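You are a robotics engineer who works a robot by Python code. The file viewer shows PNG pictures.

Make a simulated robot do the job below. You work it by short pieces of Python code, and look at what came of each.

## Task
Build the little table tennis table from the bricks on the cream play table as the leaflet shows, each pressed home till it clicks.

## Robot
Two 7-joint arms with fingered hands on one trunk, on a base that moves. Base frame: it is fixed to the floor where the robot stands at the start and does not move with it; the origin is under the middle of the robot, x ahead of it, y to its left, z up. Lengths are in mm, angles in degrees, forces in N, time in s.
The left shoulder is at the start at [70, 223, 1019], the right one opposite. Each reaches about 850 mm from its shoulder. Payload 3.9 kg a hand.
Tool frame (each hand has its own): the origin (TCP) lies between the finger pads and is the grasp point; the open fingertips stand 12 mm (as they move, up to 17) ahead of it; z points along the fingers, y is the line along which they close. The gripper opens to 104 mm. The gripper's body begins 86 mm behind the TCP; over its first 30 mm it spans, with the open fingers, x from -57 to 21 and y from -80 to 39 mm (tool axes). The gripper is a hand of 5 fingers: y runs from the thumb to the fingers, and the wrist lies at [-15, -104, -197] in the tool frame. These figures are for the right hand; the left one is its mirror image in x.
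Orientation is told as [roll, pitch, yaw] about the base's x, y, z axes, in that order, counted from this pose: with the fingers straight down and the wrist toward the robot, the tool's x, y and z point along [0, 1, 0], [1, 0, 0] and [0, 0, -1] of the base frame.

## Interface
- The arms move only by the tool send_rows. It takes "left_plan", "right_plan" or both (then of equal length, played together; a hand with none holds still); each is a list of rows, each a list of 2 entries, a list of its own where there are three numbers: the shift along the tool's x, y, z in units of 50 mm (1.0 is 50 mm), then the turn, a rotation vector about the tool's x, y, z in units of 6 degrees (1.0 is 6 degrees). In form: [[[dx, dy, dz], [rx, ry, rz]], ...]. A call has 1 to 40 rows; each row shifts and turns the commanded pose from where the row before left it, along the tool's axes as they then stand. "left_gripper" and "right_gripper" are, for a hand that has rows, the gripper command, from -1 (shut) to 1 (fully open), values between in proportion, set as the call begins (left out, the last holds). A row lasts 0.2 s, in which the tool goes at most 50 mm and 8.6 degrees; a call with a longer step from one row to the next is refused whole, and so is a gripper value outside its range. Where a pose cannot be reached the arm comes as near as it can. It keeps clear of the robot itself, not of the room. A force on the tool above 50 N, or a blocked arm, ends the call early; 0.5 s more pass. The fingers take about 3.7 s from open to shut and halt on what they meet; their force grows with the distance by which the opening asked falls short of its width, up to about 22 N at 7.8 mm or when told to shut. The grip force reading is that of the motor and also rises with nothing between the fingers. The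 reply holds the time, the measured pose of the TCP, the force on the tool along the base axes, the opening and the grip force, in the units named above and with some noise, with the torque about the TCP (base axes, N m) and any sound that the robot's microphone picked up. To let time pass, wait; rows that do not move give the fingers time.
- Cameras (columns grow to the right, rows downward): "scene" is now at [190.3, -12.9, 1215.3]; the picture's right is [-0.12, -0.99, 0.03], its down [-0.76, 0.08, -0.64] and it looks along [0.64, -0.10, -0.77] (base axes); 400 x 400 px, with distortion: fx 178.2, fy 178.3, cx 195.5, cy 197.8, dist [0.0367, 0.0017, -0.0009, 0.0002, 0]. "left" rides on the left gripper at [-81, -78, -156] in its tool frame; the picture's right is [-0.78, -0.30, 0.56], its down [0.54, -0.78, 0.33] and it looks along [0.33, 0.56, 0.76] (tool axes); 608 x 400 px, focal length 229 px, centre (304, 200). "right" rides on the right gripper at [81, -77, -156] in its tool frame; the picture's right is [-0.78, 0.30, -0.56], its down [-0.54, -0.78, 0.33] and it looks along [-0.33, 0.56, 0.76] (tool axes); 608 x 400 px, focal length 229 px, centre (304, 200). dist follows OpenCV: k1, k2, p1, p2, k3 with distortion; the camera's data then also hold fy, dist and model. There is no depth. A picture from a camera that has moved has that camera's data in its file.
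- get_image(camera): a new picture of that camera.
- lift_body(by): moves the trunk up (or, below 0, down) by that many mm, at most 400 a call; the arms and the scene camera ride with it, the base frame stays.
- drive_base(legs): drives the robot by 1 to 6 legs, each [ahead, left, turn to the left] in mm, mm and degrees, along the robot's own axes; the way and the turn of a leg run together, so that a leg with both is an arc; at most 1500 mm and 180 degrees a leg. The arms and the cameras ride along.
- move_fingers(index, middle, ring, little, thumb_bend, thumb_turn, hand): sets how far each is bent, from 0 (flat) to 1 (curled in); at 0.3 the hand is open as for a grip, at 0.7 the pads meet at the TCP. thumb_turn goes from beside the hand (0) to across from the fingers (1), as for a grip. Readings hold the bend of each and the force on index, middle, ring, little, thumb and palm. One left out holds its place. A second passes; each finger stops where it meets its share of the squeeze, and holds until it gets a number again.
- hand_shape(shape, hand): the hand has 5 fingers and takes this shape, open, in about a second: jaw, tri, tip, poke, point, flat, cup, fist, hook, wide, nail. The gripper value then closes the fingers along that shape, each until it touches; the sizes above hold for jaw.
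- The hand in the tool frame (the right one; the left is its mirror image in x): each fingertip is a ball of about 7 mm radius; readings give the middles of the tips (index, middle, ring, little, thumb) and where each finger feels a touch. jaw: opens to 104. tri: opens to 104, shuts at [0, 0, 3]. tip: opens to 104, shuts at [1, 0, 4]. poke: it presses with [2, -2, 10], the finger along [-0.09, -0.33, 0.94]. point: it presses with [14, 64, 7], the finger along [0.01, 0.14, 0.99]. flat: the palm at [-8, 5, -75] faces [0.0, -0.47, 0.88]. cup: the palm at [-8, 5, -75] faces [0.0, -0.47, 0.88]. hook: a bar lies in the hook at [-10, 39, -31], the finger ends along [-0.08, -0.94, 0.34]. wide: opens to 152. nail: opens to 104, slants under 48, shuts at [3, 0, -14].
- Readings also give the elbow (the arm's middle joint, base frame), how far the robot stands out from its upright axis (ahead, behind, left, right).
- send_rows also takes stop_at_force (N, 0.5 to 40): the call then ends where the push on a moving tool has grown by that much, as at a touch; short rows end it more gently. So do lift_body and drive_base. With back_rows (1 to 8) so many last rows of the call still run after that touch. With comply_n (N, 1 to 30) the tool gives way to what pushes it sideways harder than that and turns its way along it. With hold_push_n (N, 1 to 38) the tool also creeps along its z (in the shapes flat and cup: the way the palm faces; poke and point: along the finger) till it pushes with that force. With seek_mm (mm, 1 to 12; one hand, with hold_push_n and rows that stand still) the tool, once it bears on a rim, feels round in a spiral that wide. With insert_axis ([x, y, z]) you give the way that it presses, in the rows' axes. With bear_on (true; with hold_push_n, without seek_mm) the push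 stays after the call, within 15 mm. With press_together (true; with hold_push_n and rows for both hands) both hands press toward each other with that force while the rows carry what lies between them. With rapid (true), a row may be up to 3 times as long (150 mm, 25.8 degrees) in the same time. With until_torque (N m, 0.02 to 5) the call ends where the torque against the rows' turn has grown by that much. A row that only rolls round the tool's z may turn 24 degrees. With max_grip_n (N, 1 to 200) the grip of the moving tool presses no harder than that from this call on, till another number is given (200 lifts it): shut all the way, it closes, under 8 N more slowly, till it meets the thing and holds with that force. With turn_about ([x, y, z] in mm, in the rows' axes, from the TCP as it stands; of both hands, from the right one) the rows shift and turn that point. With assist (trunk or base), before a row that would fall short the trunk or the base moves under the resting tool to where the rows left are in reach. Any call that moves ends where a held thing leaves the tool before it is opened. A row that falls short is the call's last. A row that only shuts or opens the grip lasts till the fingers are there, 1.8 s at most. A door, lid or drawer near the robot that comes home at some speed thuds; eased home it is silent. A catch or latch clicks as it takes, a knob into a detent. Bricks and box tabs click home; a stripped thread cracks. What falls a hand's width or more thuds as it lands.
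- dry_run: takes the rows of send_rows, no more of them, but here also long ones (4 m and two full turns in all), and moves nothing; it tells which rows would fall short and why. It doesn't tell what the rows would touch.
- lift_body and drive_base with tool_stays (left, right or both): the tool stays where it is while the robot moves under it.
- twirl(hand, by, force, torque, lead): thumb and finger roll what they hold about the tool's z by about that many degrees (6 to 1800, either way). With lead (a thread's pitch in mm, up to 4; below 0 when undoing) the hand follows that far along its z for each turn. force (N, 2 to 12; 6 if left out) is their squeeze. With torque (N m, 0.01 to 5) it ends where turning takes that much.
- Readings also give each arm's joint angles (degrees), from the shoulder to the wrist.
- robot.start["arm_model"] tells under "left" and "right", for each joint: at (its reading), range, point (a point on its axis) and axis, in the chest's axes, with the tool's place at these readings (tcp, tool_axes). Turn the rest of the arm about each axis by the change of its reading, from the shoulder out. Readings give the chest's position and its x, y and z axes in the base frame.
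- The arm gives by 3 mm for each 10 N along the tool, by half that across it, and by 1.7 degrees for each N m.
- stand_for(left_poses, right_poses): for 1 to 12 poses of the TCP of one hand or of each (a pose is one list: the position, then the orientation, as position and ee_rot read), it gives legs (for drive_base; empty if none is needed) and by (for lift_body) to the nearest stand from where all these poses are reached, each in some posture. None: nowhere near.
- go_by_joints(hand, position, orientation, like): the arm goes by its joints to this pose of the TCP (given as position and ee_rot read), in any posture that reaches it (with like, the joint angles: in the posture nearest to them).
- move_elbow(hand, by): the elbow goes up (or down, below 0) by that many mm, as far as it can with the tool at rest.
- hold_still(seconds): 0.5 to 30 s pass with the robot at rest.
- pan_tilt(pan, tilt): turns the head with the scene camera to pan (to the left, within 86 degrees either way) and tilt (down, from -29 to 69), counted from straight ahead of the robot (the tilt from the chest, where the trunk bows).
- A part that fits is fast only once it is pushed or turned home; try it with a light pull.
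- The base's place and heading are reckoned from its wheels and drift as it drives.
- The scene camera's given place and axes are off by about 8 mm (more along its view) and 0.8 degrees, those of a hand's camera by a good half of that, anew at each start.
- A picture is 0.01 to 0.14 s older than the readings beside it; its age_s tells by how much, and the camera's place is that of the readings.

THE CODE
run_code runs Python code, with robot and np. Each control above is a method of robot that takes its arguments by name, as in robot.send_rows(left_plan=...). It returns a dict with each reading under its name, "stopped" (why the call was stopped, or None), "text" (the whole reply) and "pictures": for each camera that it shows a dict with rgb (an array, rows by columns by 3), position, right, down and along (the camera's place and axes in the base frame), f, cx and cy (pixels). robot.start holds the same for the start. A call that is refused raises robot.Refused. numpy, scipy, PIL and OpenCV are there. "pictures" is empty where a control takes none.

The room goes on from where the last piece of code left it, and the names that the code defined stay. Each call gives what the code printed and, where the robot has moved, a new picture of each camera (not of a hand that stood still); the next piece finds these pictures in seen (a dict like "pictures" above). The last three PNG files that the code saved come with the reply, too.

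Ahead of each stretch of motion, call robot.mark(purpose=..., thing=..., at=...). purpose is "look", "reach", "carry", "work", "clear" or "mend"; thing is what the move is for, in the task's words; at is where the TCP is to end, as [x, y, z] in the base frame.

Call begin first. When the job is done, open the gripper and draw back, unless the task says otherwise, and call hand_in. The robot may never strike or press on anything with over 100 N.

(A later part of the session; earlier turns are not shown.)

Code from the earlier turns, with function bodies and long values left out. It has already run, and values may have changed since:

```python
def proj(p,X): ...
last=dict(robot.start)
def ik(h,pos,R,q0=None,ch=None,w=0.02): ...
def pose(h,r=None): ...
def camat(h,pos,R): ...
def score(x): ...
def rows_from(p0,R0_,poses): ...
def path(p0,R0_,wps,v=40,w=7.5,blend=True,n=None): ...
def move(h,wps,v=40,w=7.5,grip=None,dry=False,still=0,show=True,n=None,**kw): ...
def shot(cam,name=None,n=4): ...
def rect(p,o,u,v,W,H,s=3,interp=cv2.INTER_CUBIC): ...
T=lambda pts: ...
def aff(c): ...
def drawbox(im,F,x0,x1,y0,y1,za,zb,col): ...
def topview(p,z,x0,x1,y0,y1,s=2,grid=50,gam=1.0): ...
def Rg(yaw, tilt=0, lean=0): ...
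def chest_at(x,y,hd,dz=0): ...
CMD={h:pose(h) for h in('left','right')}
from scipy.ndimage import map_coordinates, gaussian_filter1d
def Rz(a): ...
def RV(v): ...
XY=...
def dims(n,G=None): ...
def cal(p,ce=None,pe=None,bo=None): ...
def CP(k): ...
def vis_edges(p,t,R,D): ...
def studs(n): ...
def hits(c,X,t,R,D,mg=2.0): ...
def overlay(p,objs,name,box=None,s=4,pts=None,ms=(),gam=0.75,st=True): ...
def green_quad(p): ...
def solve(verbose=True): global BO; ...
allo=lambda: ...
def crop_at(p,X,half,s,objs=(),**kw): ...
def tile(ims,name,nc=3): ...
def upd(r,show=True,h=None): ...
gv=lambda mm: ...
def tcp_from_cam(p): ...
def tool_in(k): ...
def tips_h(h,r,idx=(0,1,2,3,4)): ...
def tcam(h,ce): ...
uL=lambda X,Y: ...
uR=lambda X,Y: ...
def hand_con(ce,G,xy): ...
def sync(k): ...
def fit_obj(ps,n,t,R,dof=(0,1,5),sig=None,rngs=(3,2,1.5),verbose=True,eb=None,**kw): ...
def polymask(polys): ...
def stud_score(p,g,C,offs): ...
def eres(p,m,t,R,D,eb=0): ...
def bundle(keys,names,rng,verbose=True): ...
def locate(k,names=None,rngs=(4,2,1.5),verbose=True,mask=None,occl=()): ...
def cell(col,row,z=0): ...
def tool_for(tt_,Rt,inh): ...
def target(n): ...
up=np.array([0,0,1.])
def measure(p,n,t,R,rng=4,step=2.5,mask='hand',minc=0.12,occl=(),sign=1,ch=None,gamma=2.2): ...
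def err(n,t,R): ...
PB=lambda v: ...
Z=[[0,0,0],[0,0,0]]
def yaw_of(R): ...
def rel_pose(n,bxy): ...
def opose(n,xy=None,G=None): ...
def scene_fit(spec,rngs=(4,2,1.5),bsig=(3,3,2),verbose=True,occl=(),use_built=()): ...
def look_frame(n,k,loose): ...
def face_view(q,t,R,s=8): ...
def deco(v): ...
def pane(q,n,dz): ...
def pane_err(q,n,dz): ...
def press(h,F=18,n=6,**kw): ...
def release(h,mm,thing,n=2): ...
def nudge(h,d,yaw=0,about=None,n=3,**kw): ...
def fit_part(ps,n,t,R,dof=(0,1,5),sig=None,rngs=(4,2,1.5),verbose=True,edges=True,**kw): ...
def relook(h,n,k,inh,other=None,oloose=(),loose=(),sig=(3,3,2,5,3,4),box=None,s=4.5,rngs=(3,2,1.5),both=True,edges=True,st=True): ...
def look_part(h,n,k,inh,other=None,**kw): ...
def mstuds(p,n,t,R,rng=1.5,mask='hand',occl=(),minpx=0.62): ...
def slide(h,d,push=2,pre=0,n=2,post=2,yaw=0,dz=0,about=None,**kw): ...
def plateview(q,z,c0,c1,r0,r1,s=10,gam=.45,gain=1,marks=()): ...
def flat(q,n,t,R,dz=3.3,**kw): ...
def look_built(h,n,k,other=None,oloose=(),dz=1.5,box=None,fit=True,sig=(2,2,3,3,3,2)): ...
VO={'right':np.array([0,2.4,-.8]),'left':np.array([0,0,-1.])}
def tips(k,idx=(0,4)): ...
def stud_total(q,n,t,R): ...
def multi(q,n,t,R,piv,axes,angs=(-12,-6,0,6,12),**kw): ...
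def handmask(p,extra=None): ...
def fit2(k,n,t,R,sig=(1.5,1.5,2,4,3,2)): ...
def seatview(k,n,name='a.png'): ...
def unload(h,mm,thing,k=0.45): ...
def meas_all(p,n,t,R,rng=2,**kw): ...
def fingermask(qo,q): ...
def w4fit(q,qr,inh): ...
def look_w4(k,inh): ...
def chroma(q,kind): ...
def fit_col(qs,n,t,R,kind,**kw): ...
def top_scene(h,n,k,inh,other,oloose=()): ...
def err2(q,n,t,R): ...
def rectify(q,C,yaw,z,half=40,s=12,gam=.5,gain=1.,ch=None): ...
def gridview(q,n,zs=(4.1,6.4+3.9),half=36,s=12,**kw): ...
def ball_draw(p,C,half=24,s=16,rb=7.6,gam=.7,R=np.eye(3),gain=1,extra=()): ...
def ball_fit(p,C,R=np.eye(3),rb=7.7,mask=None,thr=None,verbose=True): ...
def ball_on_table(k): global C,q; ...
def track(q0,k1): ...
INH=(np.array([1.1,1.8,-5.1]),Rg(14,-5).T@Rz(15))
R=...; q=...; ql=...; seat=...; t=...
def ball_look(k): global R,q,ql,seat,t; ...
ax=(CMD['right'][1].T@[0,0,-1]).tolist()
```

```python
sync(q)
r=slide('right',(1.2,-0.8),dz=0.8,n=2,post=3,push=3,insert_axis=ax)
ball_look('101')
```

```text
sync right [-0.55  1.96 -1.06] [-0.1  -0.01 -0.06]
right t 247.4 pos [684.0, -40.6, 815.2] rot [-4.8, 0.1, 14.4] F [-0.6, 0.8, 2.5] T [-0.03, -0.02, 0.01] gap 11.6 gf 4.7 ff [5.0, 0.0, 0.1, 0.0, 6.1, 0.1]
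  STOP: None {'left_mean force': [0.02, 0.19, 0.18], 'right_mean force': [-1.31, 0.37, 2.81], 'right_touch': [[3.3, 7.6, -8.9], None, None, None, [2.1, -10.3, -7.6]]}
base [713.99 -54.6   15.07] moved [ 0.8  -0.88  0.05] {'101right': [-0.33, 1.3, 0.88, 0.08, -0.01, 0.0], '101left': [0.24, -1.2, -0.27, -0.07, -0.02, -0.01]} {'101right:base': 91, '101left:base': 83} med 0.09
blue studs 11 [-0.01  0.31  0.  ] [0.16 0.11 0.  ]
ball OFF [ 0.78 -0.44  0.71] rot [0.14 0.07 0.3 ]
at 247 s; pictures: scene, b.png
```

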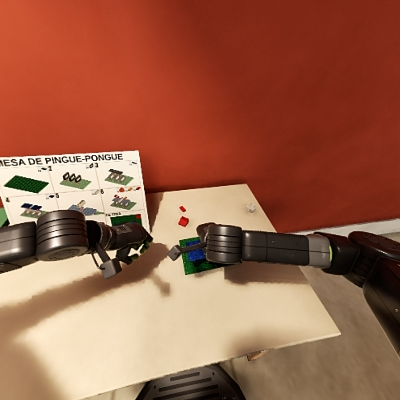

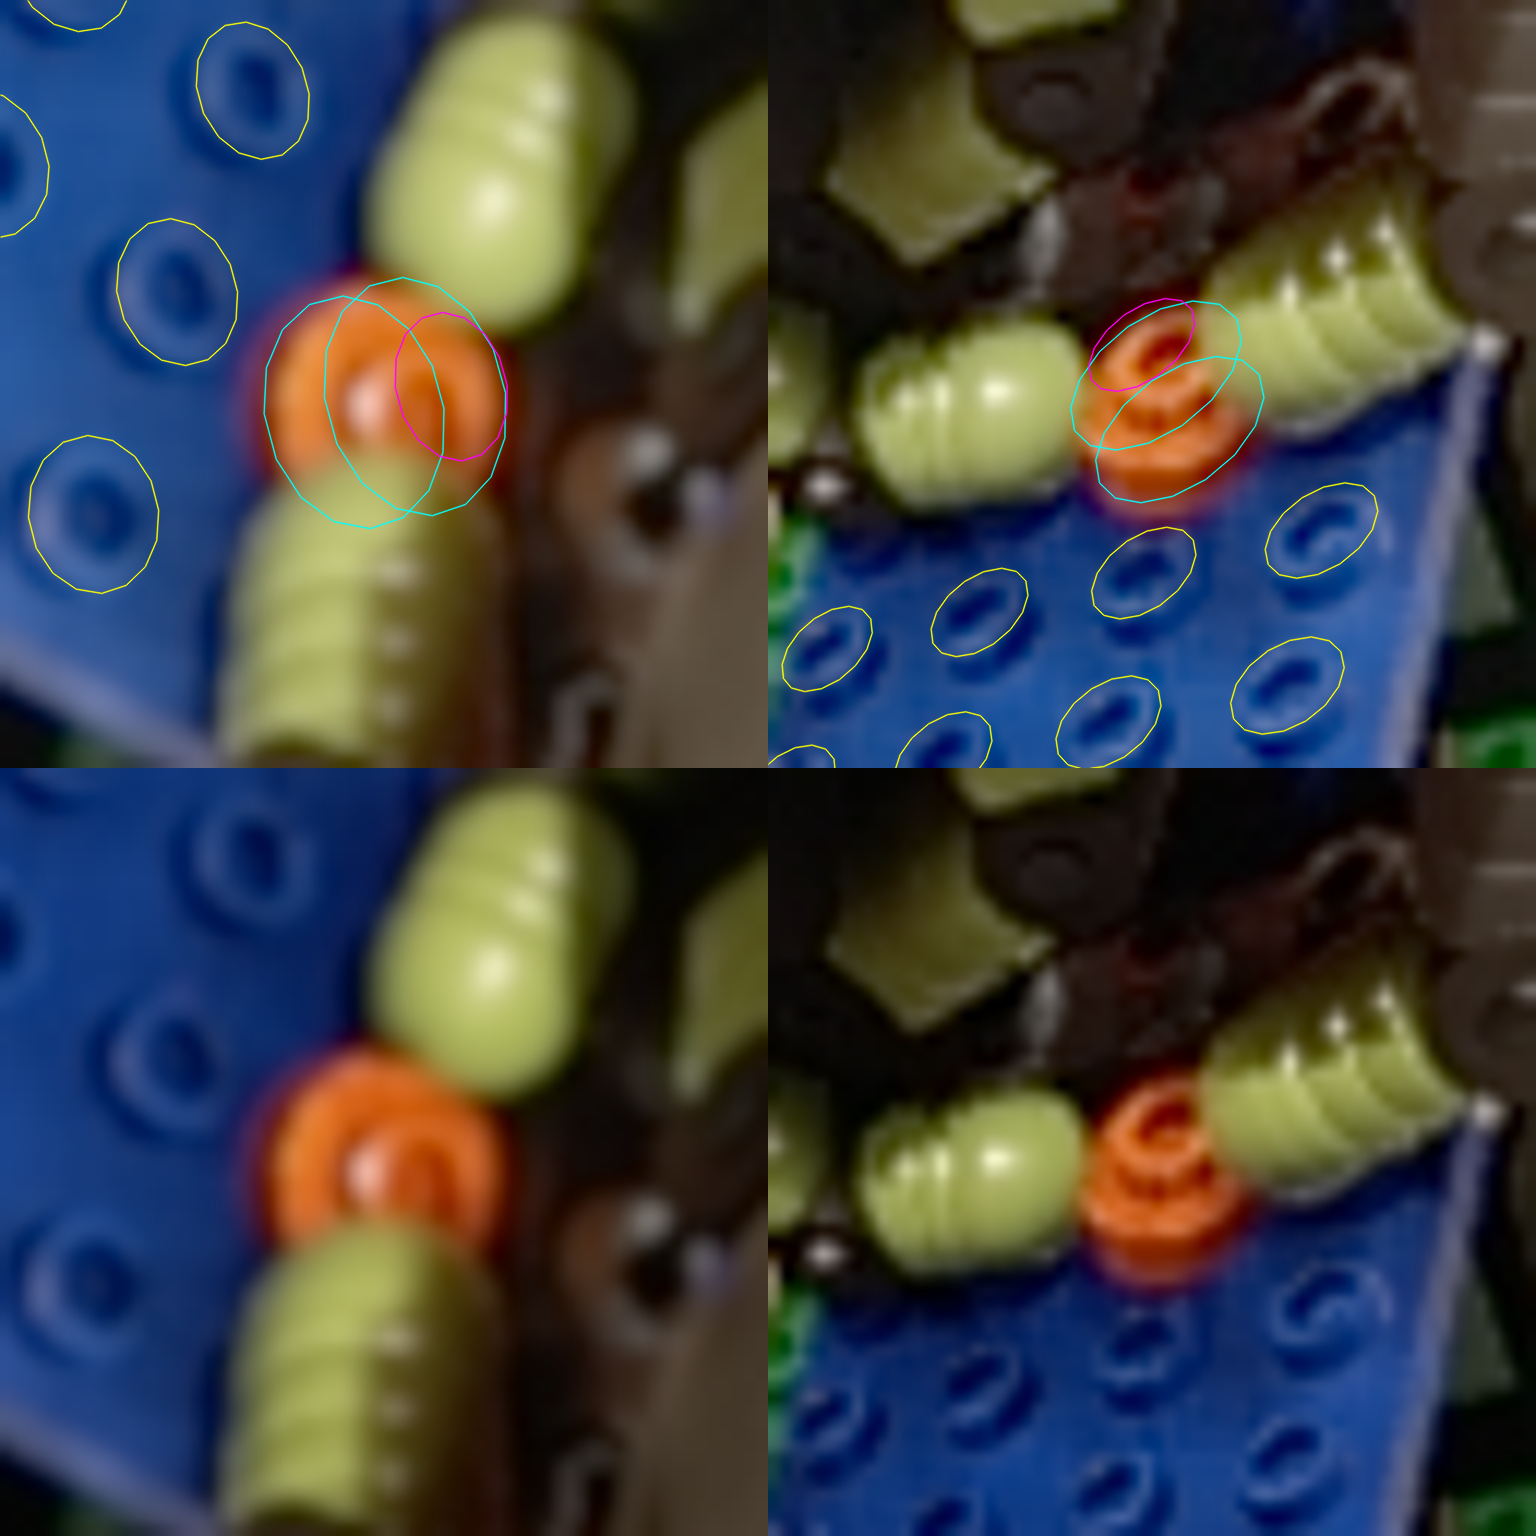

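```python
sync(q)
robot.mark(purpose='clear',thing='orange round plate (ball)',at=(CMD['right'][0]+12*up).tolist())
upd(robot.send_rows(right_plan=[Z],right_gripper=gv(18)),h='right')
ball_look('102')
```

```text
sync right [-0.01  1.08 -1.2 ] [-0.05 -0.04 -0.03]
right t 248.6 pos [687.0, -41.6, 815.5] rot [-4.8, 0.2, 14.2] F [-1.5, 1.7, 3.2] T [0.0, -0.01, 0.07] gap 18.3 gf 0.1 ff [2.1, 0.0, 0.0, 0.0, 1.7, 0.1]
  STOP: None {'left_mean force': [-0.02, -0.01, -0.23], 'right_mean force': [-0.54, 0.37, 2.42], 'right_touch': [[-5.5, 30.8, -15.0], None, None, None, [2.8, -18.0, -7.8]]}
base [714.51 -53.34  15.11] moved [0.52 1.26 0.04] {'102right': [-0.54, 0.23, -1.26, 0.03, 0.09, -0.03], '102left': [0.48, -0.37, -0.3, -0.02, -0.04, 0.03]} {'102right:base': 93, '102left:base': 84} med 0.1
blue studs 11 [0.21 0.18 0.  ] [0.18 0.11 0.  ]
ball OFF [ 1.11 -0.78  0.94] rot [0.06 0.19 0.18]
at 249 s; pictures: scene, right, b.png
```

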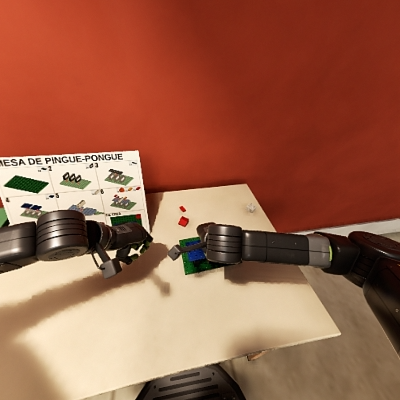

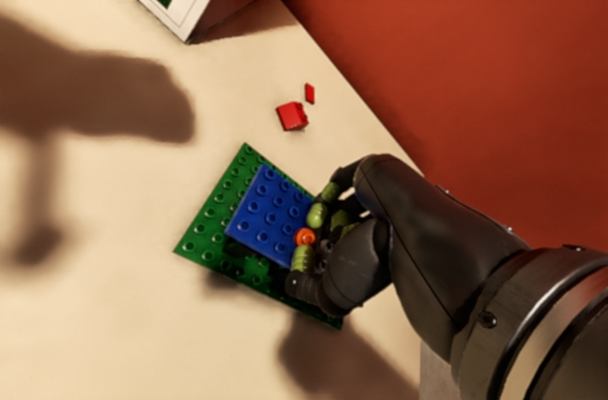

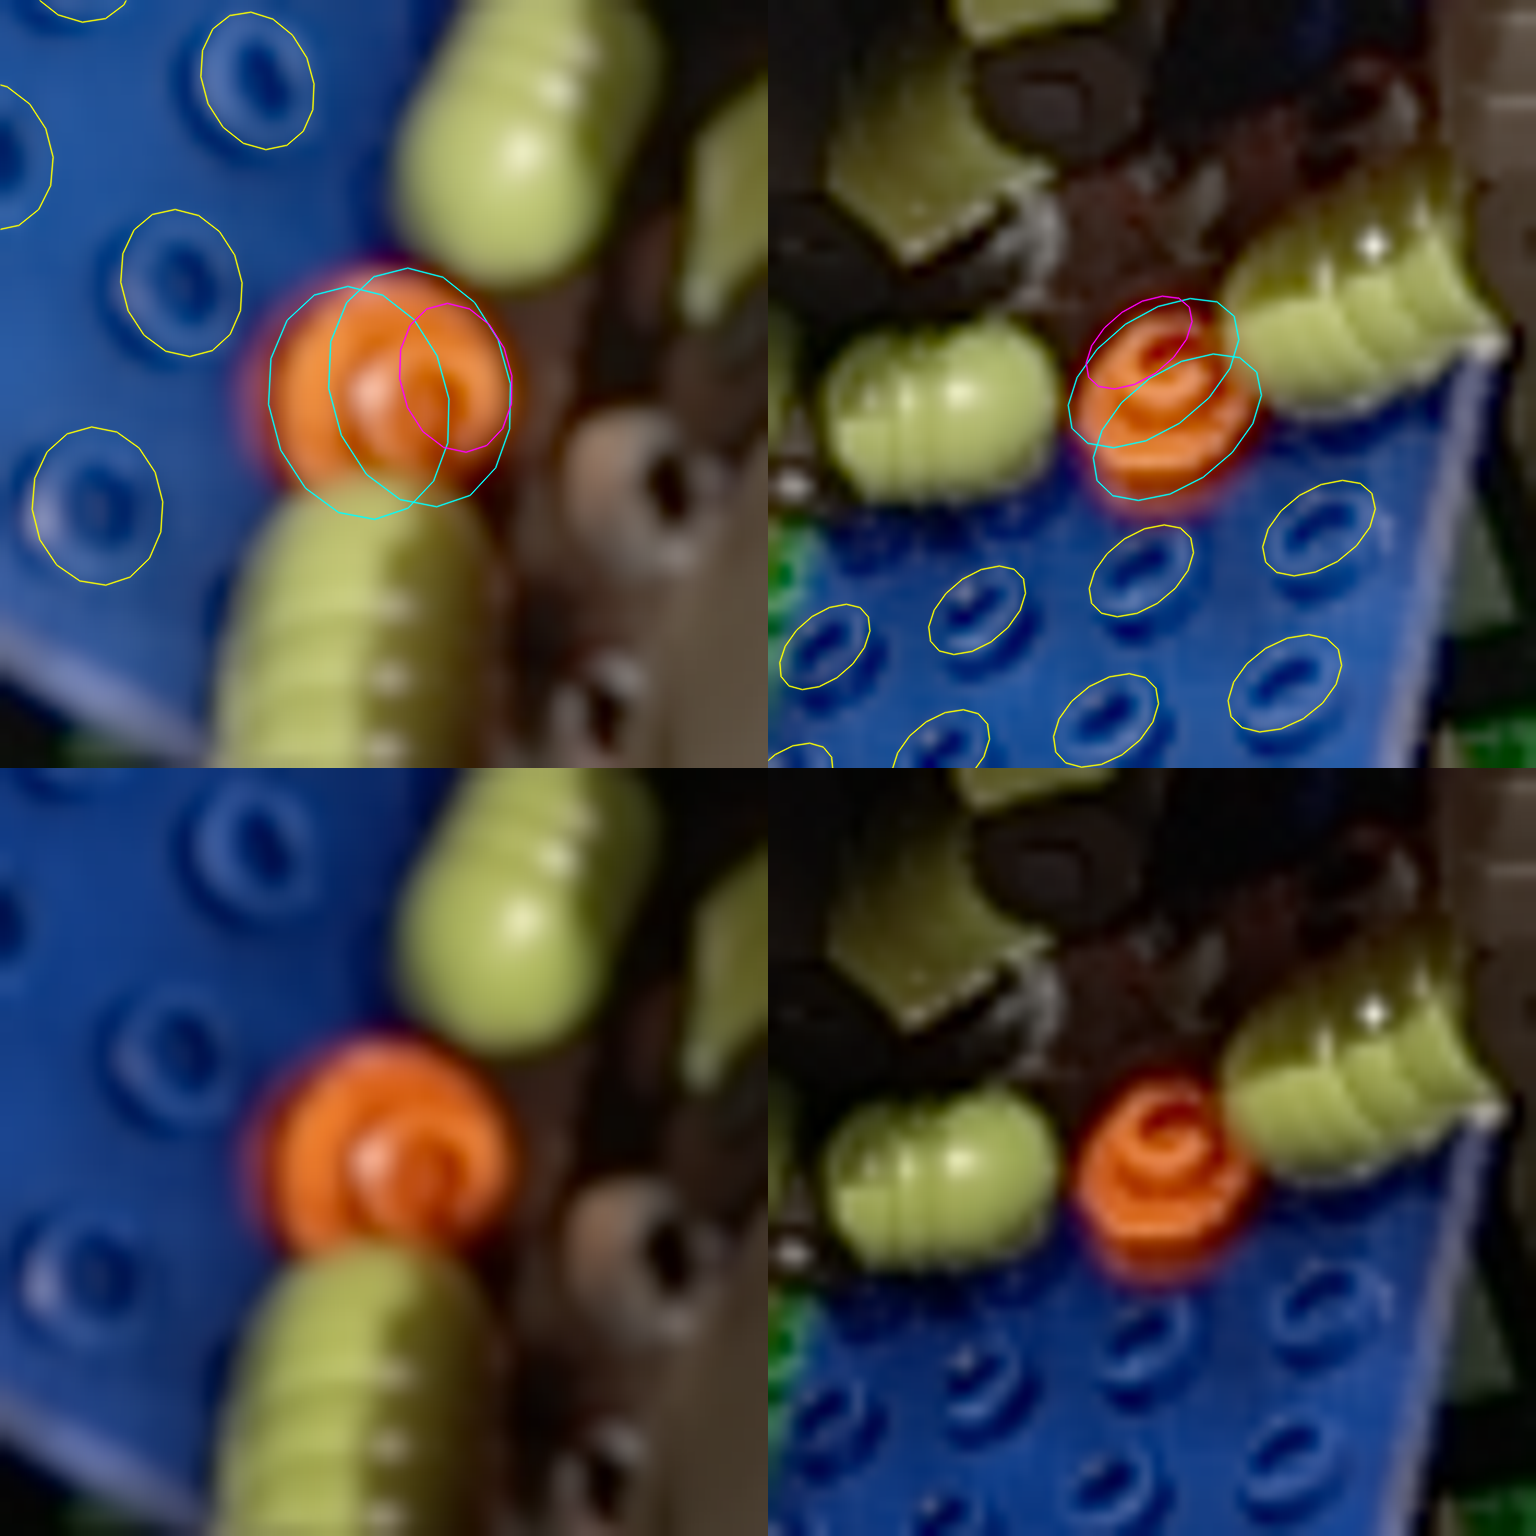

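```python
an=np.linspace(0,2*np.pi,60,endpoint=False);cc=np.c_[np.cos(an),np.sin(an),0*an]
def ball_sil(p,C,R,rb=7.8):
    L=np.r_[cc*rb,cc*rb+[0,0,6.4],cc*4.8+[0,0,9.9]]@R.T;return proj(p,C+L)
def sil_obs(p,C,R,skip):
    im=(p['rgb']/255)**2.2;g=im[...,0]-im[...,1];uv=ball_sil(p,C,R);N=cc[:,:2];idx=(uv@N.T).argmax(0);ob=[]
    for i,n_,a in zip(idx,N,np.degrees(an)):
        if skip[0]<=a<=skip[1]:continue
        u=uv[i];ts=np.arange(-3.5,3.51,.25);pr=map_coordinates(g,[u[1]+ts*n_[1],u[0]+ts*n_[0]],order=3);pr=np.clip(pr,0,None)**.6;gr=-gaussian_filter1d(pr,2,order=1);j=4+gr[4:-4].argmax();w=np.clip(gr[j-4:j+5]-.4*gr[j],0,None)
        ob.append(np.r_[u+n_*(w*ts[j-4:j+5]).sum()/w.sum(),n_])
    return np.array(ob)
def bview(C,R):
    tile([ball_draw(q,C,16,24,rb=7.8,gam=.9,R=R),ball_draw(ql,C,16,24,rb=7.8,gam=.9,R=R),crop_at(q,C+4*up,16,24,gam=1.1),crop_at(ql,C+4*up,16,24,gam=1.1)],'b.png',2)
B=Rz(XY['base'][2])
def bpose(x):return seat+B@x[:3],RV(B@np.array([-x[4],x[3],0]))   # x[3]: top leans far, x[4]: top leans left
bview(*bpose(np.array([0,0,2.3,-8,12])))
print(proj(q,bpose(np.array([0,0,2.3,-8,12]))[0]+4*up),proj(ql,bpose(np.array([0,0,2.3,-8,12]))[0]+4*up))
```

```text
[[304.94 237.37]] [[368.57  71.  ]]
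at 249 s; pictures: b.png
```

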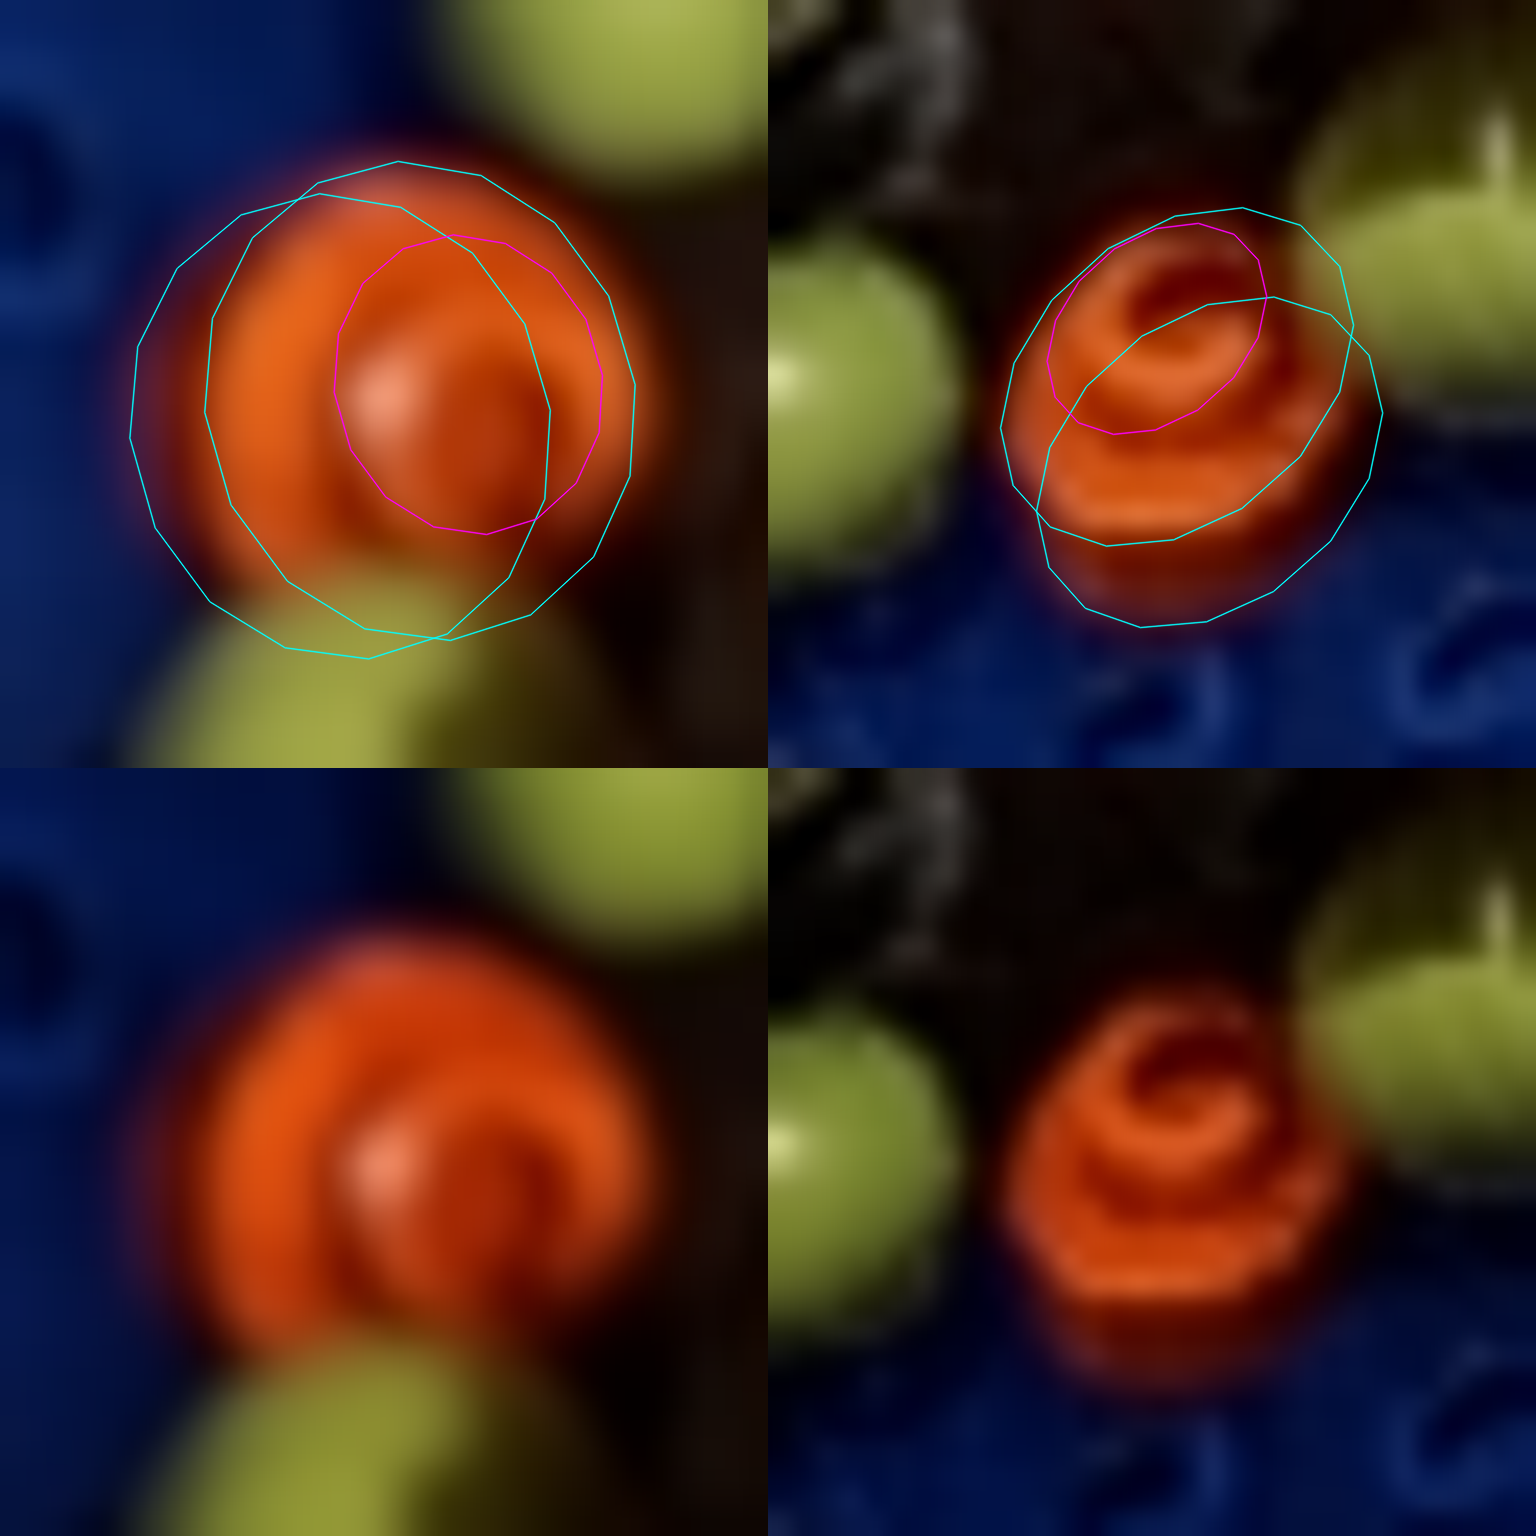

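```python
sync(q)
p0,R0=CMD['right'];R1=Rg(15)
gp=np.array([3.4,-0.8,-14.3])+VO['right']
p1=seat+PB([-2.3,0.6,7.2+16.5])-R1@gp
robot.mark(purpose='mend',thing='orange round plate (ball)',at=p1.tolist())
r=move('right',[(p0+PB([-0.6,0.8,6]),R0),(p1,R1)],n=3)
upd(robot.send_rows(right_plan=[Z],right_gripper=gv(2)),h='right')
print(last['right_fingertips'])
ball_look('103')
(a,_),(b,_)=tips(q);print(B.T@(a-seat),B.T@(b-seat))
```

```text
sync right [1.15 0.93 0.24] [-0.11  0.1  -0.07]
right t 249.7 pos [681.1, -41.6, 826.4] rot [0.0, -0.2, 14.7] F [0.0, 0.1, 0.0] T [0.01, 0.0, 0.01] gap 17.7 gf 0.2 ff [0.0, 0.0, 0.0, 0.1, 0.0, 0.0]
right t 251.3 pos [681.2, -41.7, 826.4] rot [0.0, -0.2, 14.7] F [0.0, -0.2, -0.6] T [0.0, 0.01, 0.02] gap 0.1 gf 3.0 ff [0.1, 0.0, 0.1, 0.0, 0.0, 0.0]
  STOP: None {'left_mean force': [-0.06, 0.01, -0.01], 'right_mean force': [-0.02, 0.04, 0.12]}
[[3.6, 4.1, -14.3], [-9.0, -4.0, -48.4], [-25.4, -7.0, -56.2], [-36.0, -8.7, -62.5], [3.1, -8.1, -15.4]]
base [714.41 -53.97  14.91] moved [-0.1  -0.63 -0.2 ] {'103right': [-0.44, 0.4, -0.32, 0.03, 0.02, 0.0], '103left': [0.45, -0.33, -0.21, -0.01, -0.03, 0.01]} {'103right:base': 93, '103left:base': 89} med 0.08
blue studs 12 [0.13 0.12 0.  ] [0.12 0.12 0.  ]
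ball OFF [-2.48 -1.07 13.09] rot [ 5.06 -0.19  0.76]
[ 2.1  -0.11 23.11] [-10.1   -0.52  24.18]
at 251 s; pictures: scene, right, b.png
```

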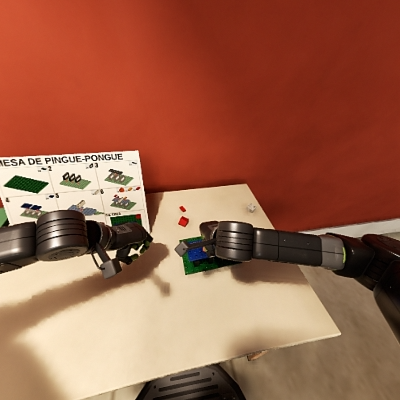

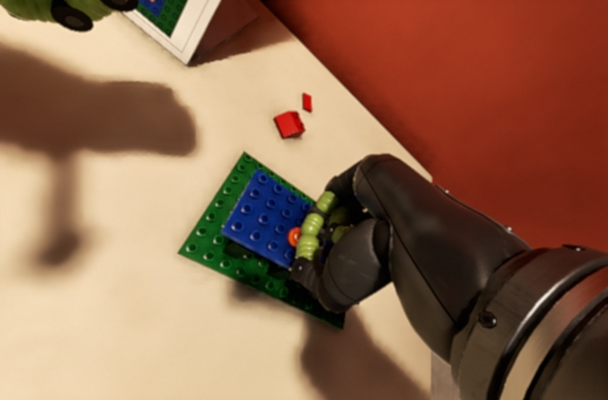

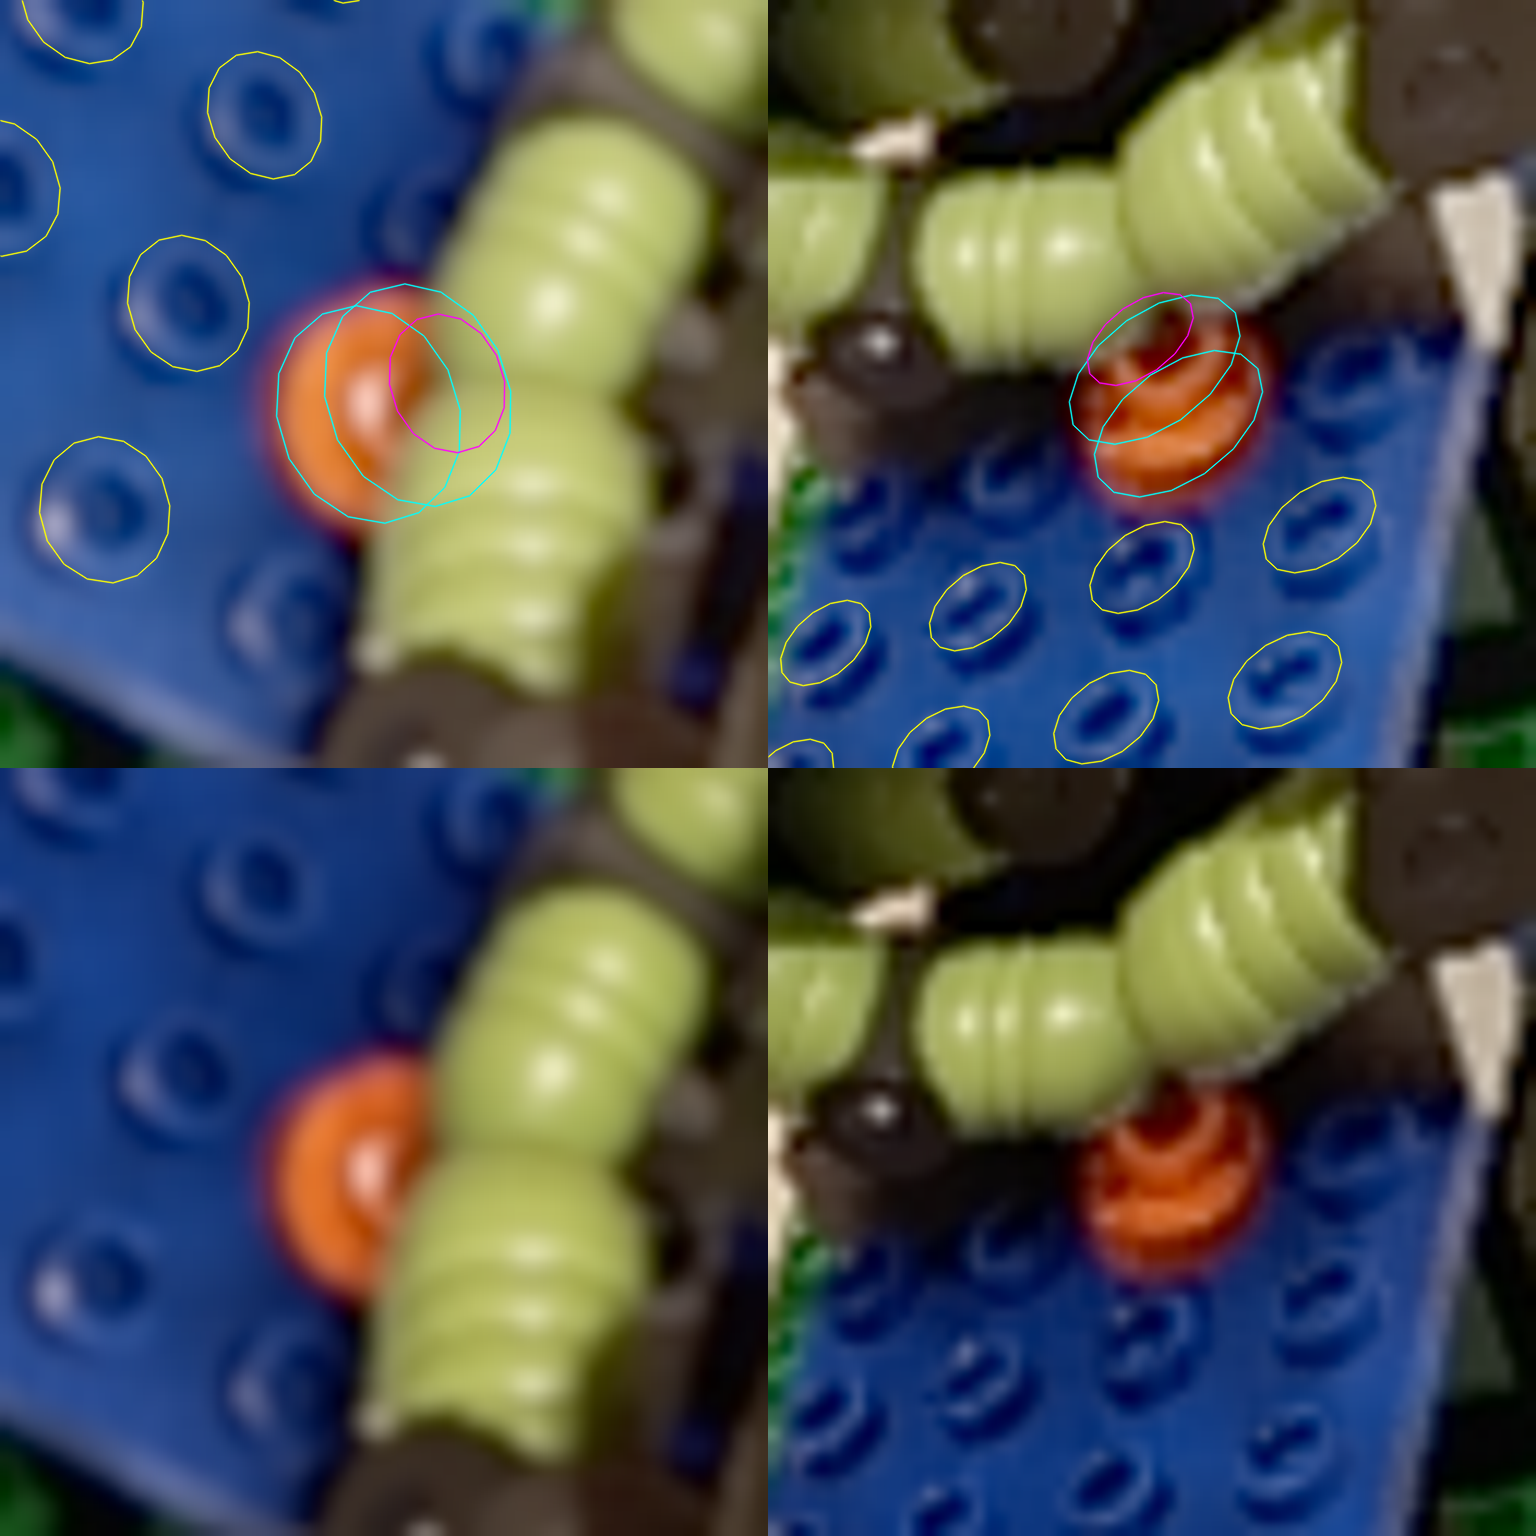

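```python
sync(q)
robot.mark(purpose='work',thing='orange round plate (ball)',at=(CMD['right'][0]-6*up).tolist())
r=slide('right',(1.0,0),dz=-1,n=1,post=3,push=3)
ball_look('104')
(a,_),(b,_)=tips(q);print(B.T@(a-seat),B.T@(b-seat))
```

```text
sync right [-0.34 -1.55 -0.61] [ 0.1  -0.11 -0.33]
right t 252.2 pos [684.7, -41.7, 823.6] rot [0.1, -0.3, 14.7] F [0.9, 1.2, 3.7] T [0.03, -0.01, 0.01] gap 0.1 gf 3.1 ff [5.7, 0.0, 0.0, 0.1, 0.0, 0.0]
  STOP: None {'left_mean force': [-0.28, 0.04, -0.11], 'right_mean force': [0.4, 0.1, 1.05], 'right_touch': [[4.5, 0.8, -10.8], None, None, None, None]}
base [714.22 -53.15  14.95] moved [-0.19  0.82  0.04] {'104right': [-0.19, -0.42, 0.2, -0.0, 0.01, -0.03], '104left': [0.21, 0.33, -0.11, 0.02, -0.03, 0.04]} {'104right:base': 90, '104left:base': 84} med 0.07
blue studs 12 [-0.05  0.2   0.  ] [0.12 0.13 0.  ]
ball OFF [-1.19 -0.97  9.24] rot [ 5.02 -0.38  0.77]
[ 3.47  1.6  19.07] [-8.86 -0.42 20.3 ]
at 252 s; pictures: scene, right, b.png
```

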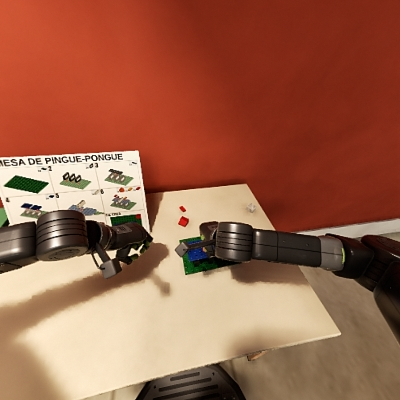

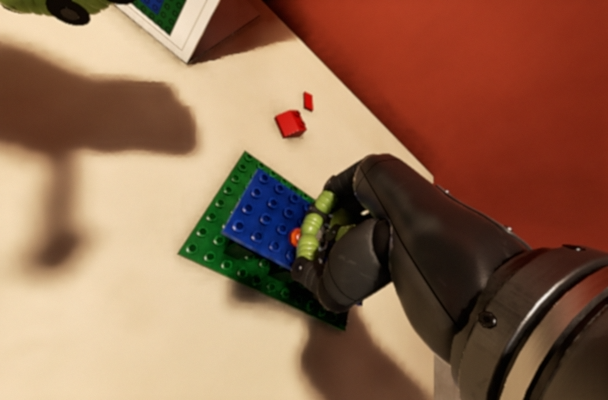

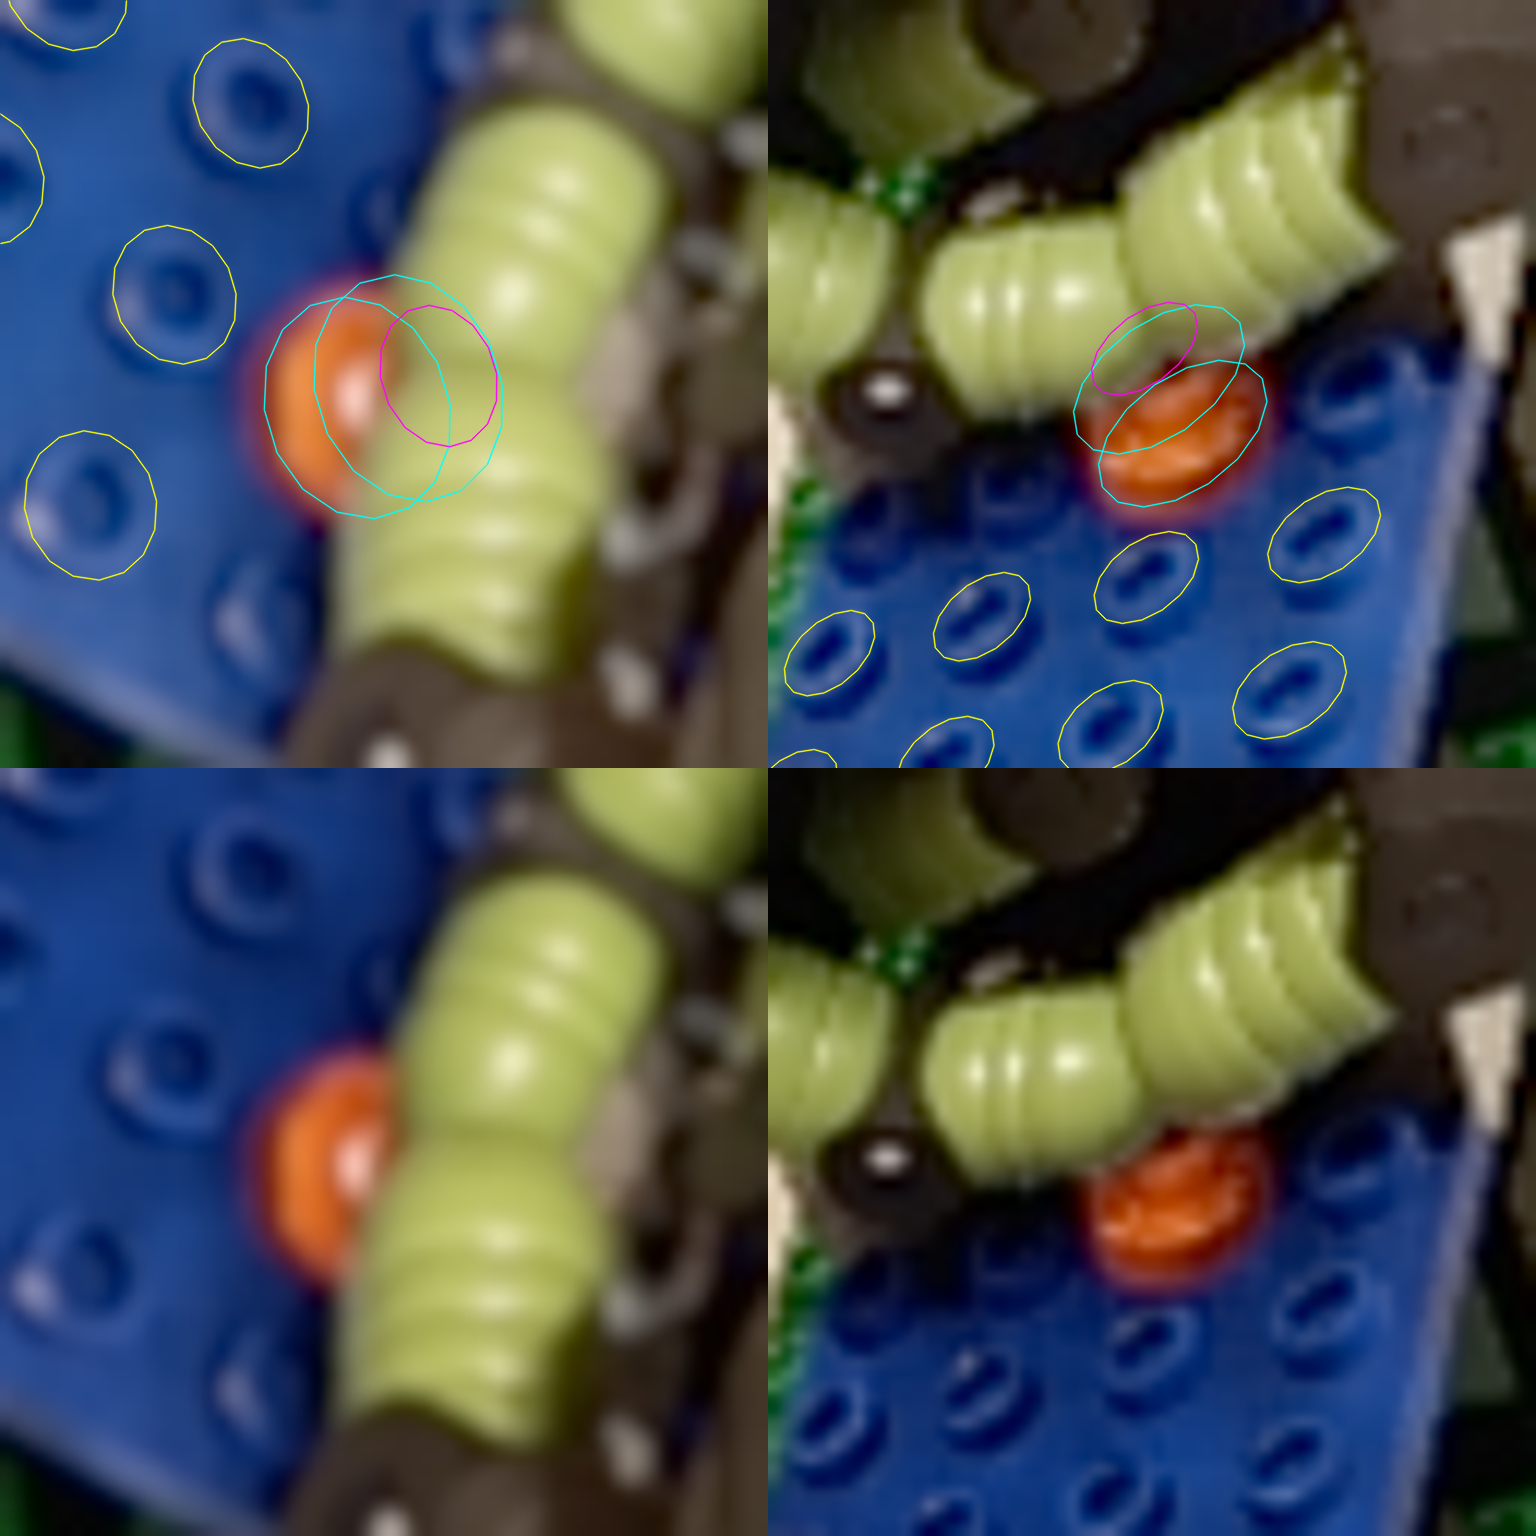

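```python
sync(q)
r=slide('right',(2.2,-1.3),n=3,post=3,push=5)
ball_look('105')
(a,_),(b,_)=tips(q);print(B.T@(a-seat),B.T@(b-seat))
```

```text
sync right [-2.3   2.97 -1.19] [-0.07 -0.05  0.01]
right t 253.7 pos [686.5, -42.2, 820.3] rot [0.1, -0.3, 14.7] F [0.8, 1.5, 3.6] T [0.04, 0.01, 0.01] gap 0.1 gf 3.2 ff [0.1, 0.0, 0.0, 0.0, 0.1, 0.0]
  STOP: None {'left_mean force': [0.01, -0.14, -0.01], 'right_mean force': [0.61, 0.77, 3.34]}
base [714.09 -53.94  14.98] moved [-0.13 -0.79  0.02] {'105right': [-0.1, 0.45, 0.32, 0.04, -0.01, -0.04], '105left': [0.11, -0.37, -0.28, -0.02, -0.01, 0.04]} {'105right:base': 91, '105left:base': 85} med 0.08
blue studs 12 [0.05 0.16 0.  ] [0.13 0.12 0.  ]
ball OFF [ 1.36 -1.8   7.  ] rot [ 5.07 -0.32  0.79]
[ 4.61 -0.24 17.62] [-6.5  -2.07 18.67]
at 254 s; pictures: scene, b.png
```

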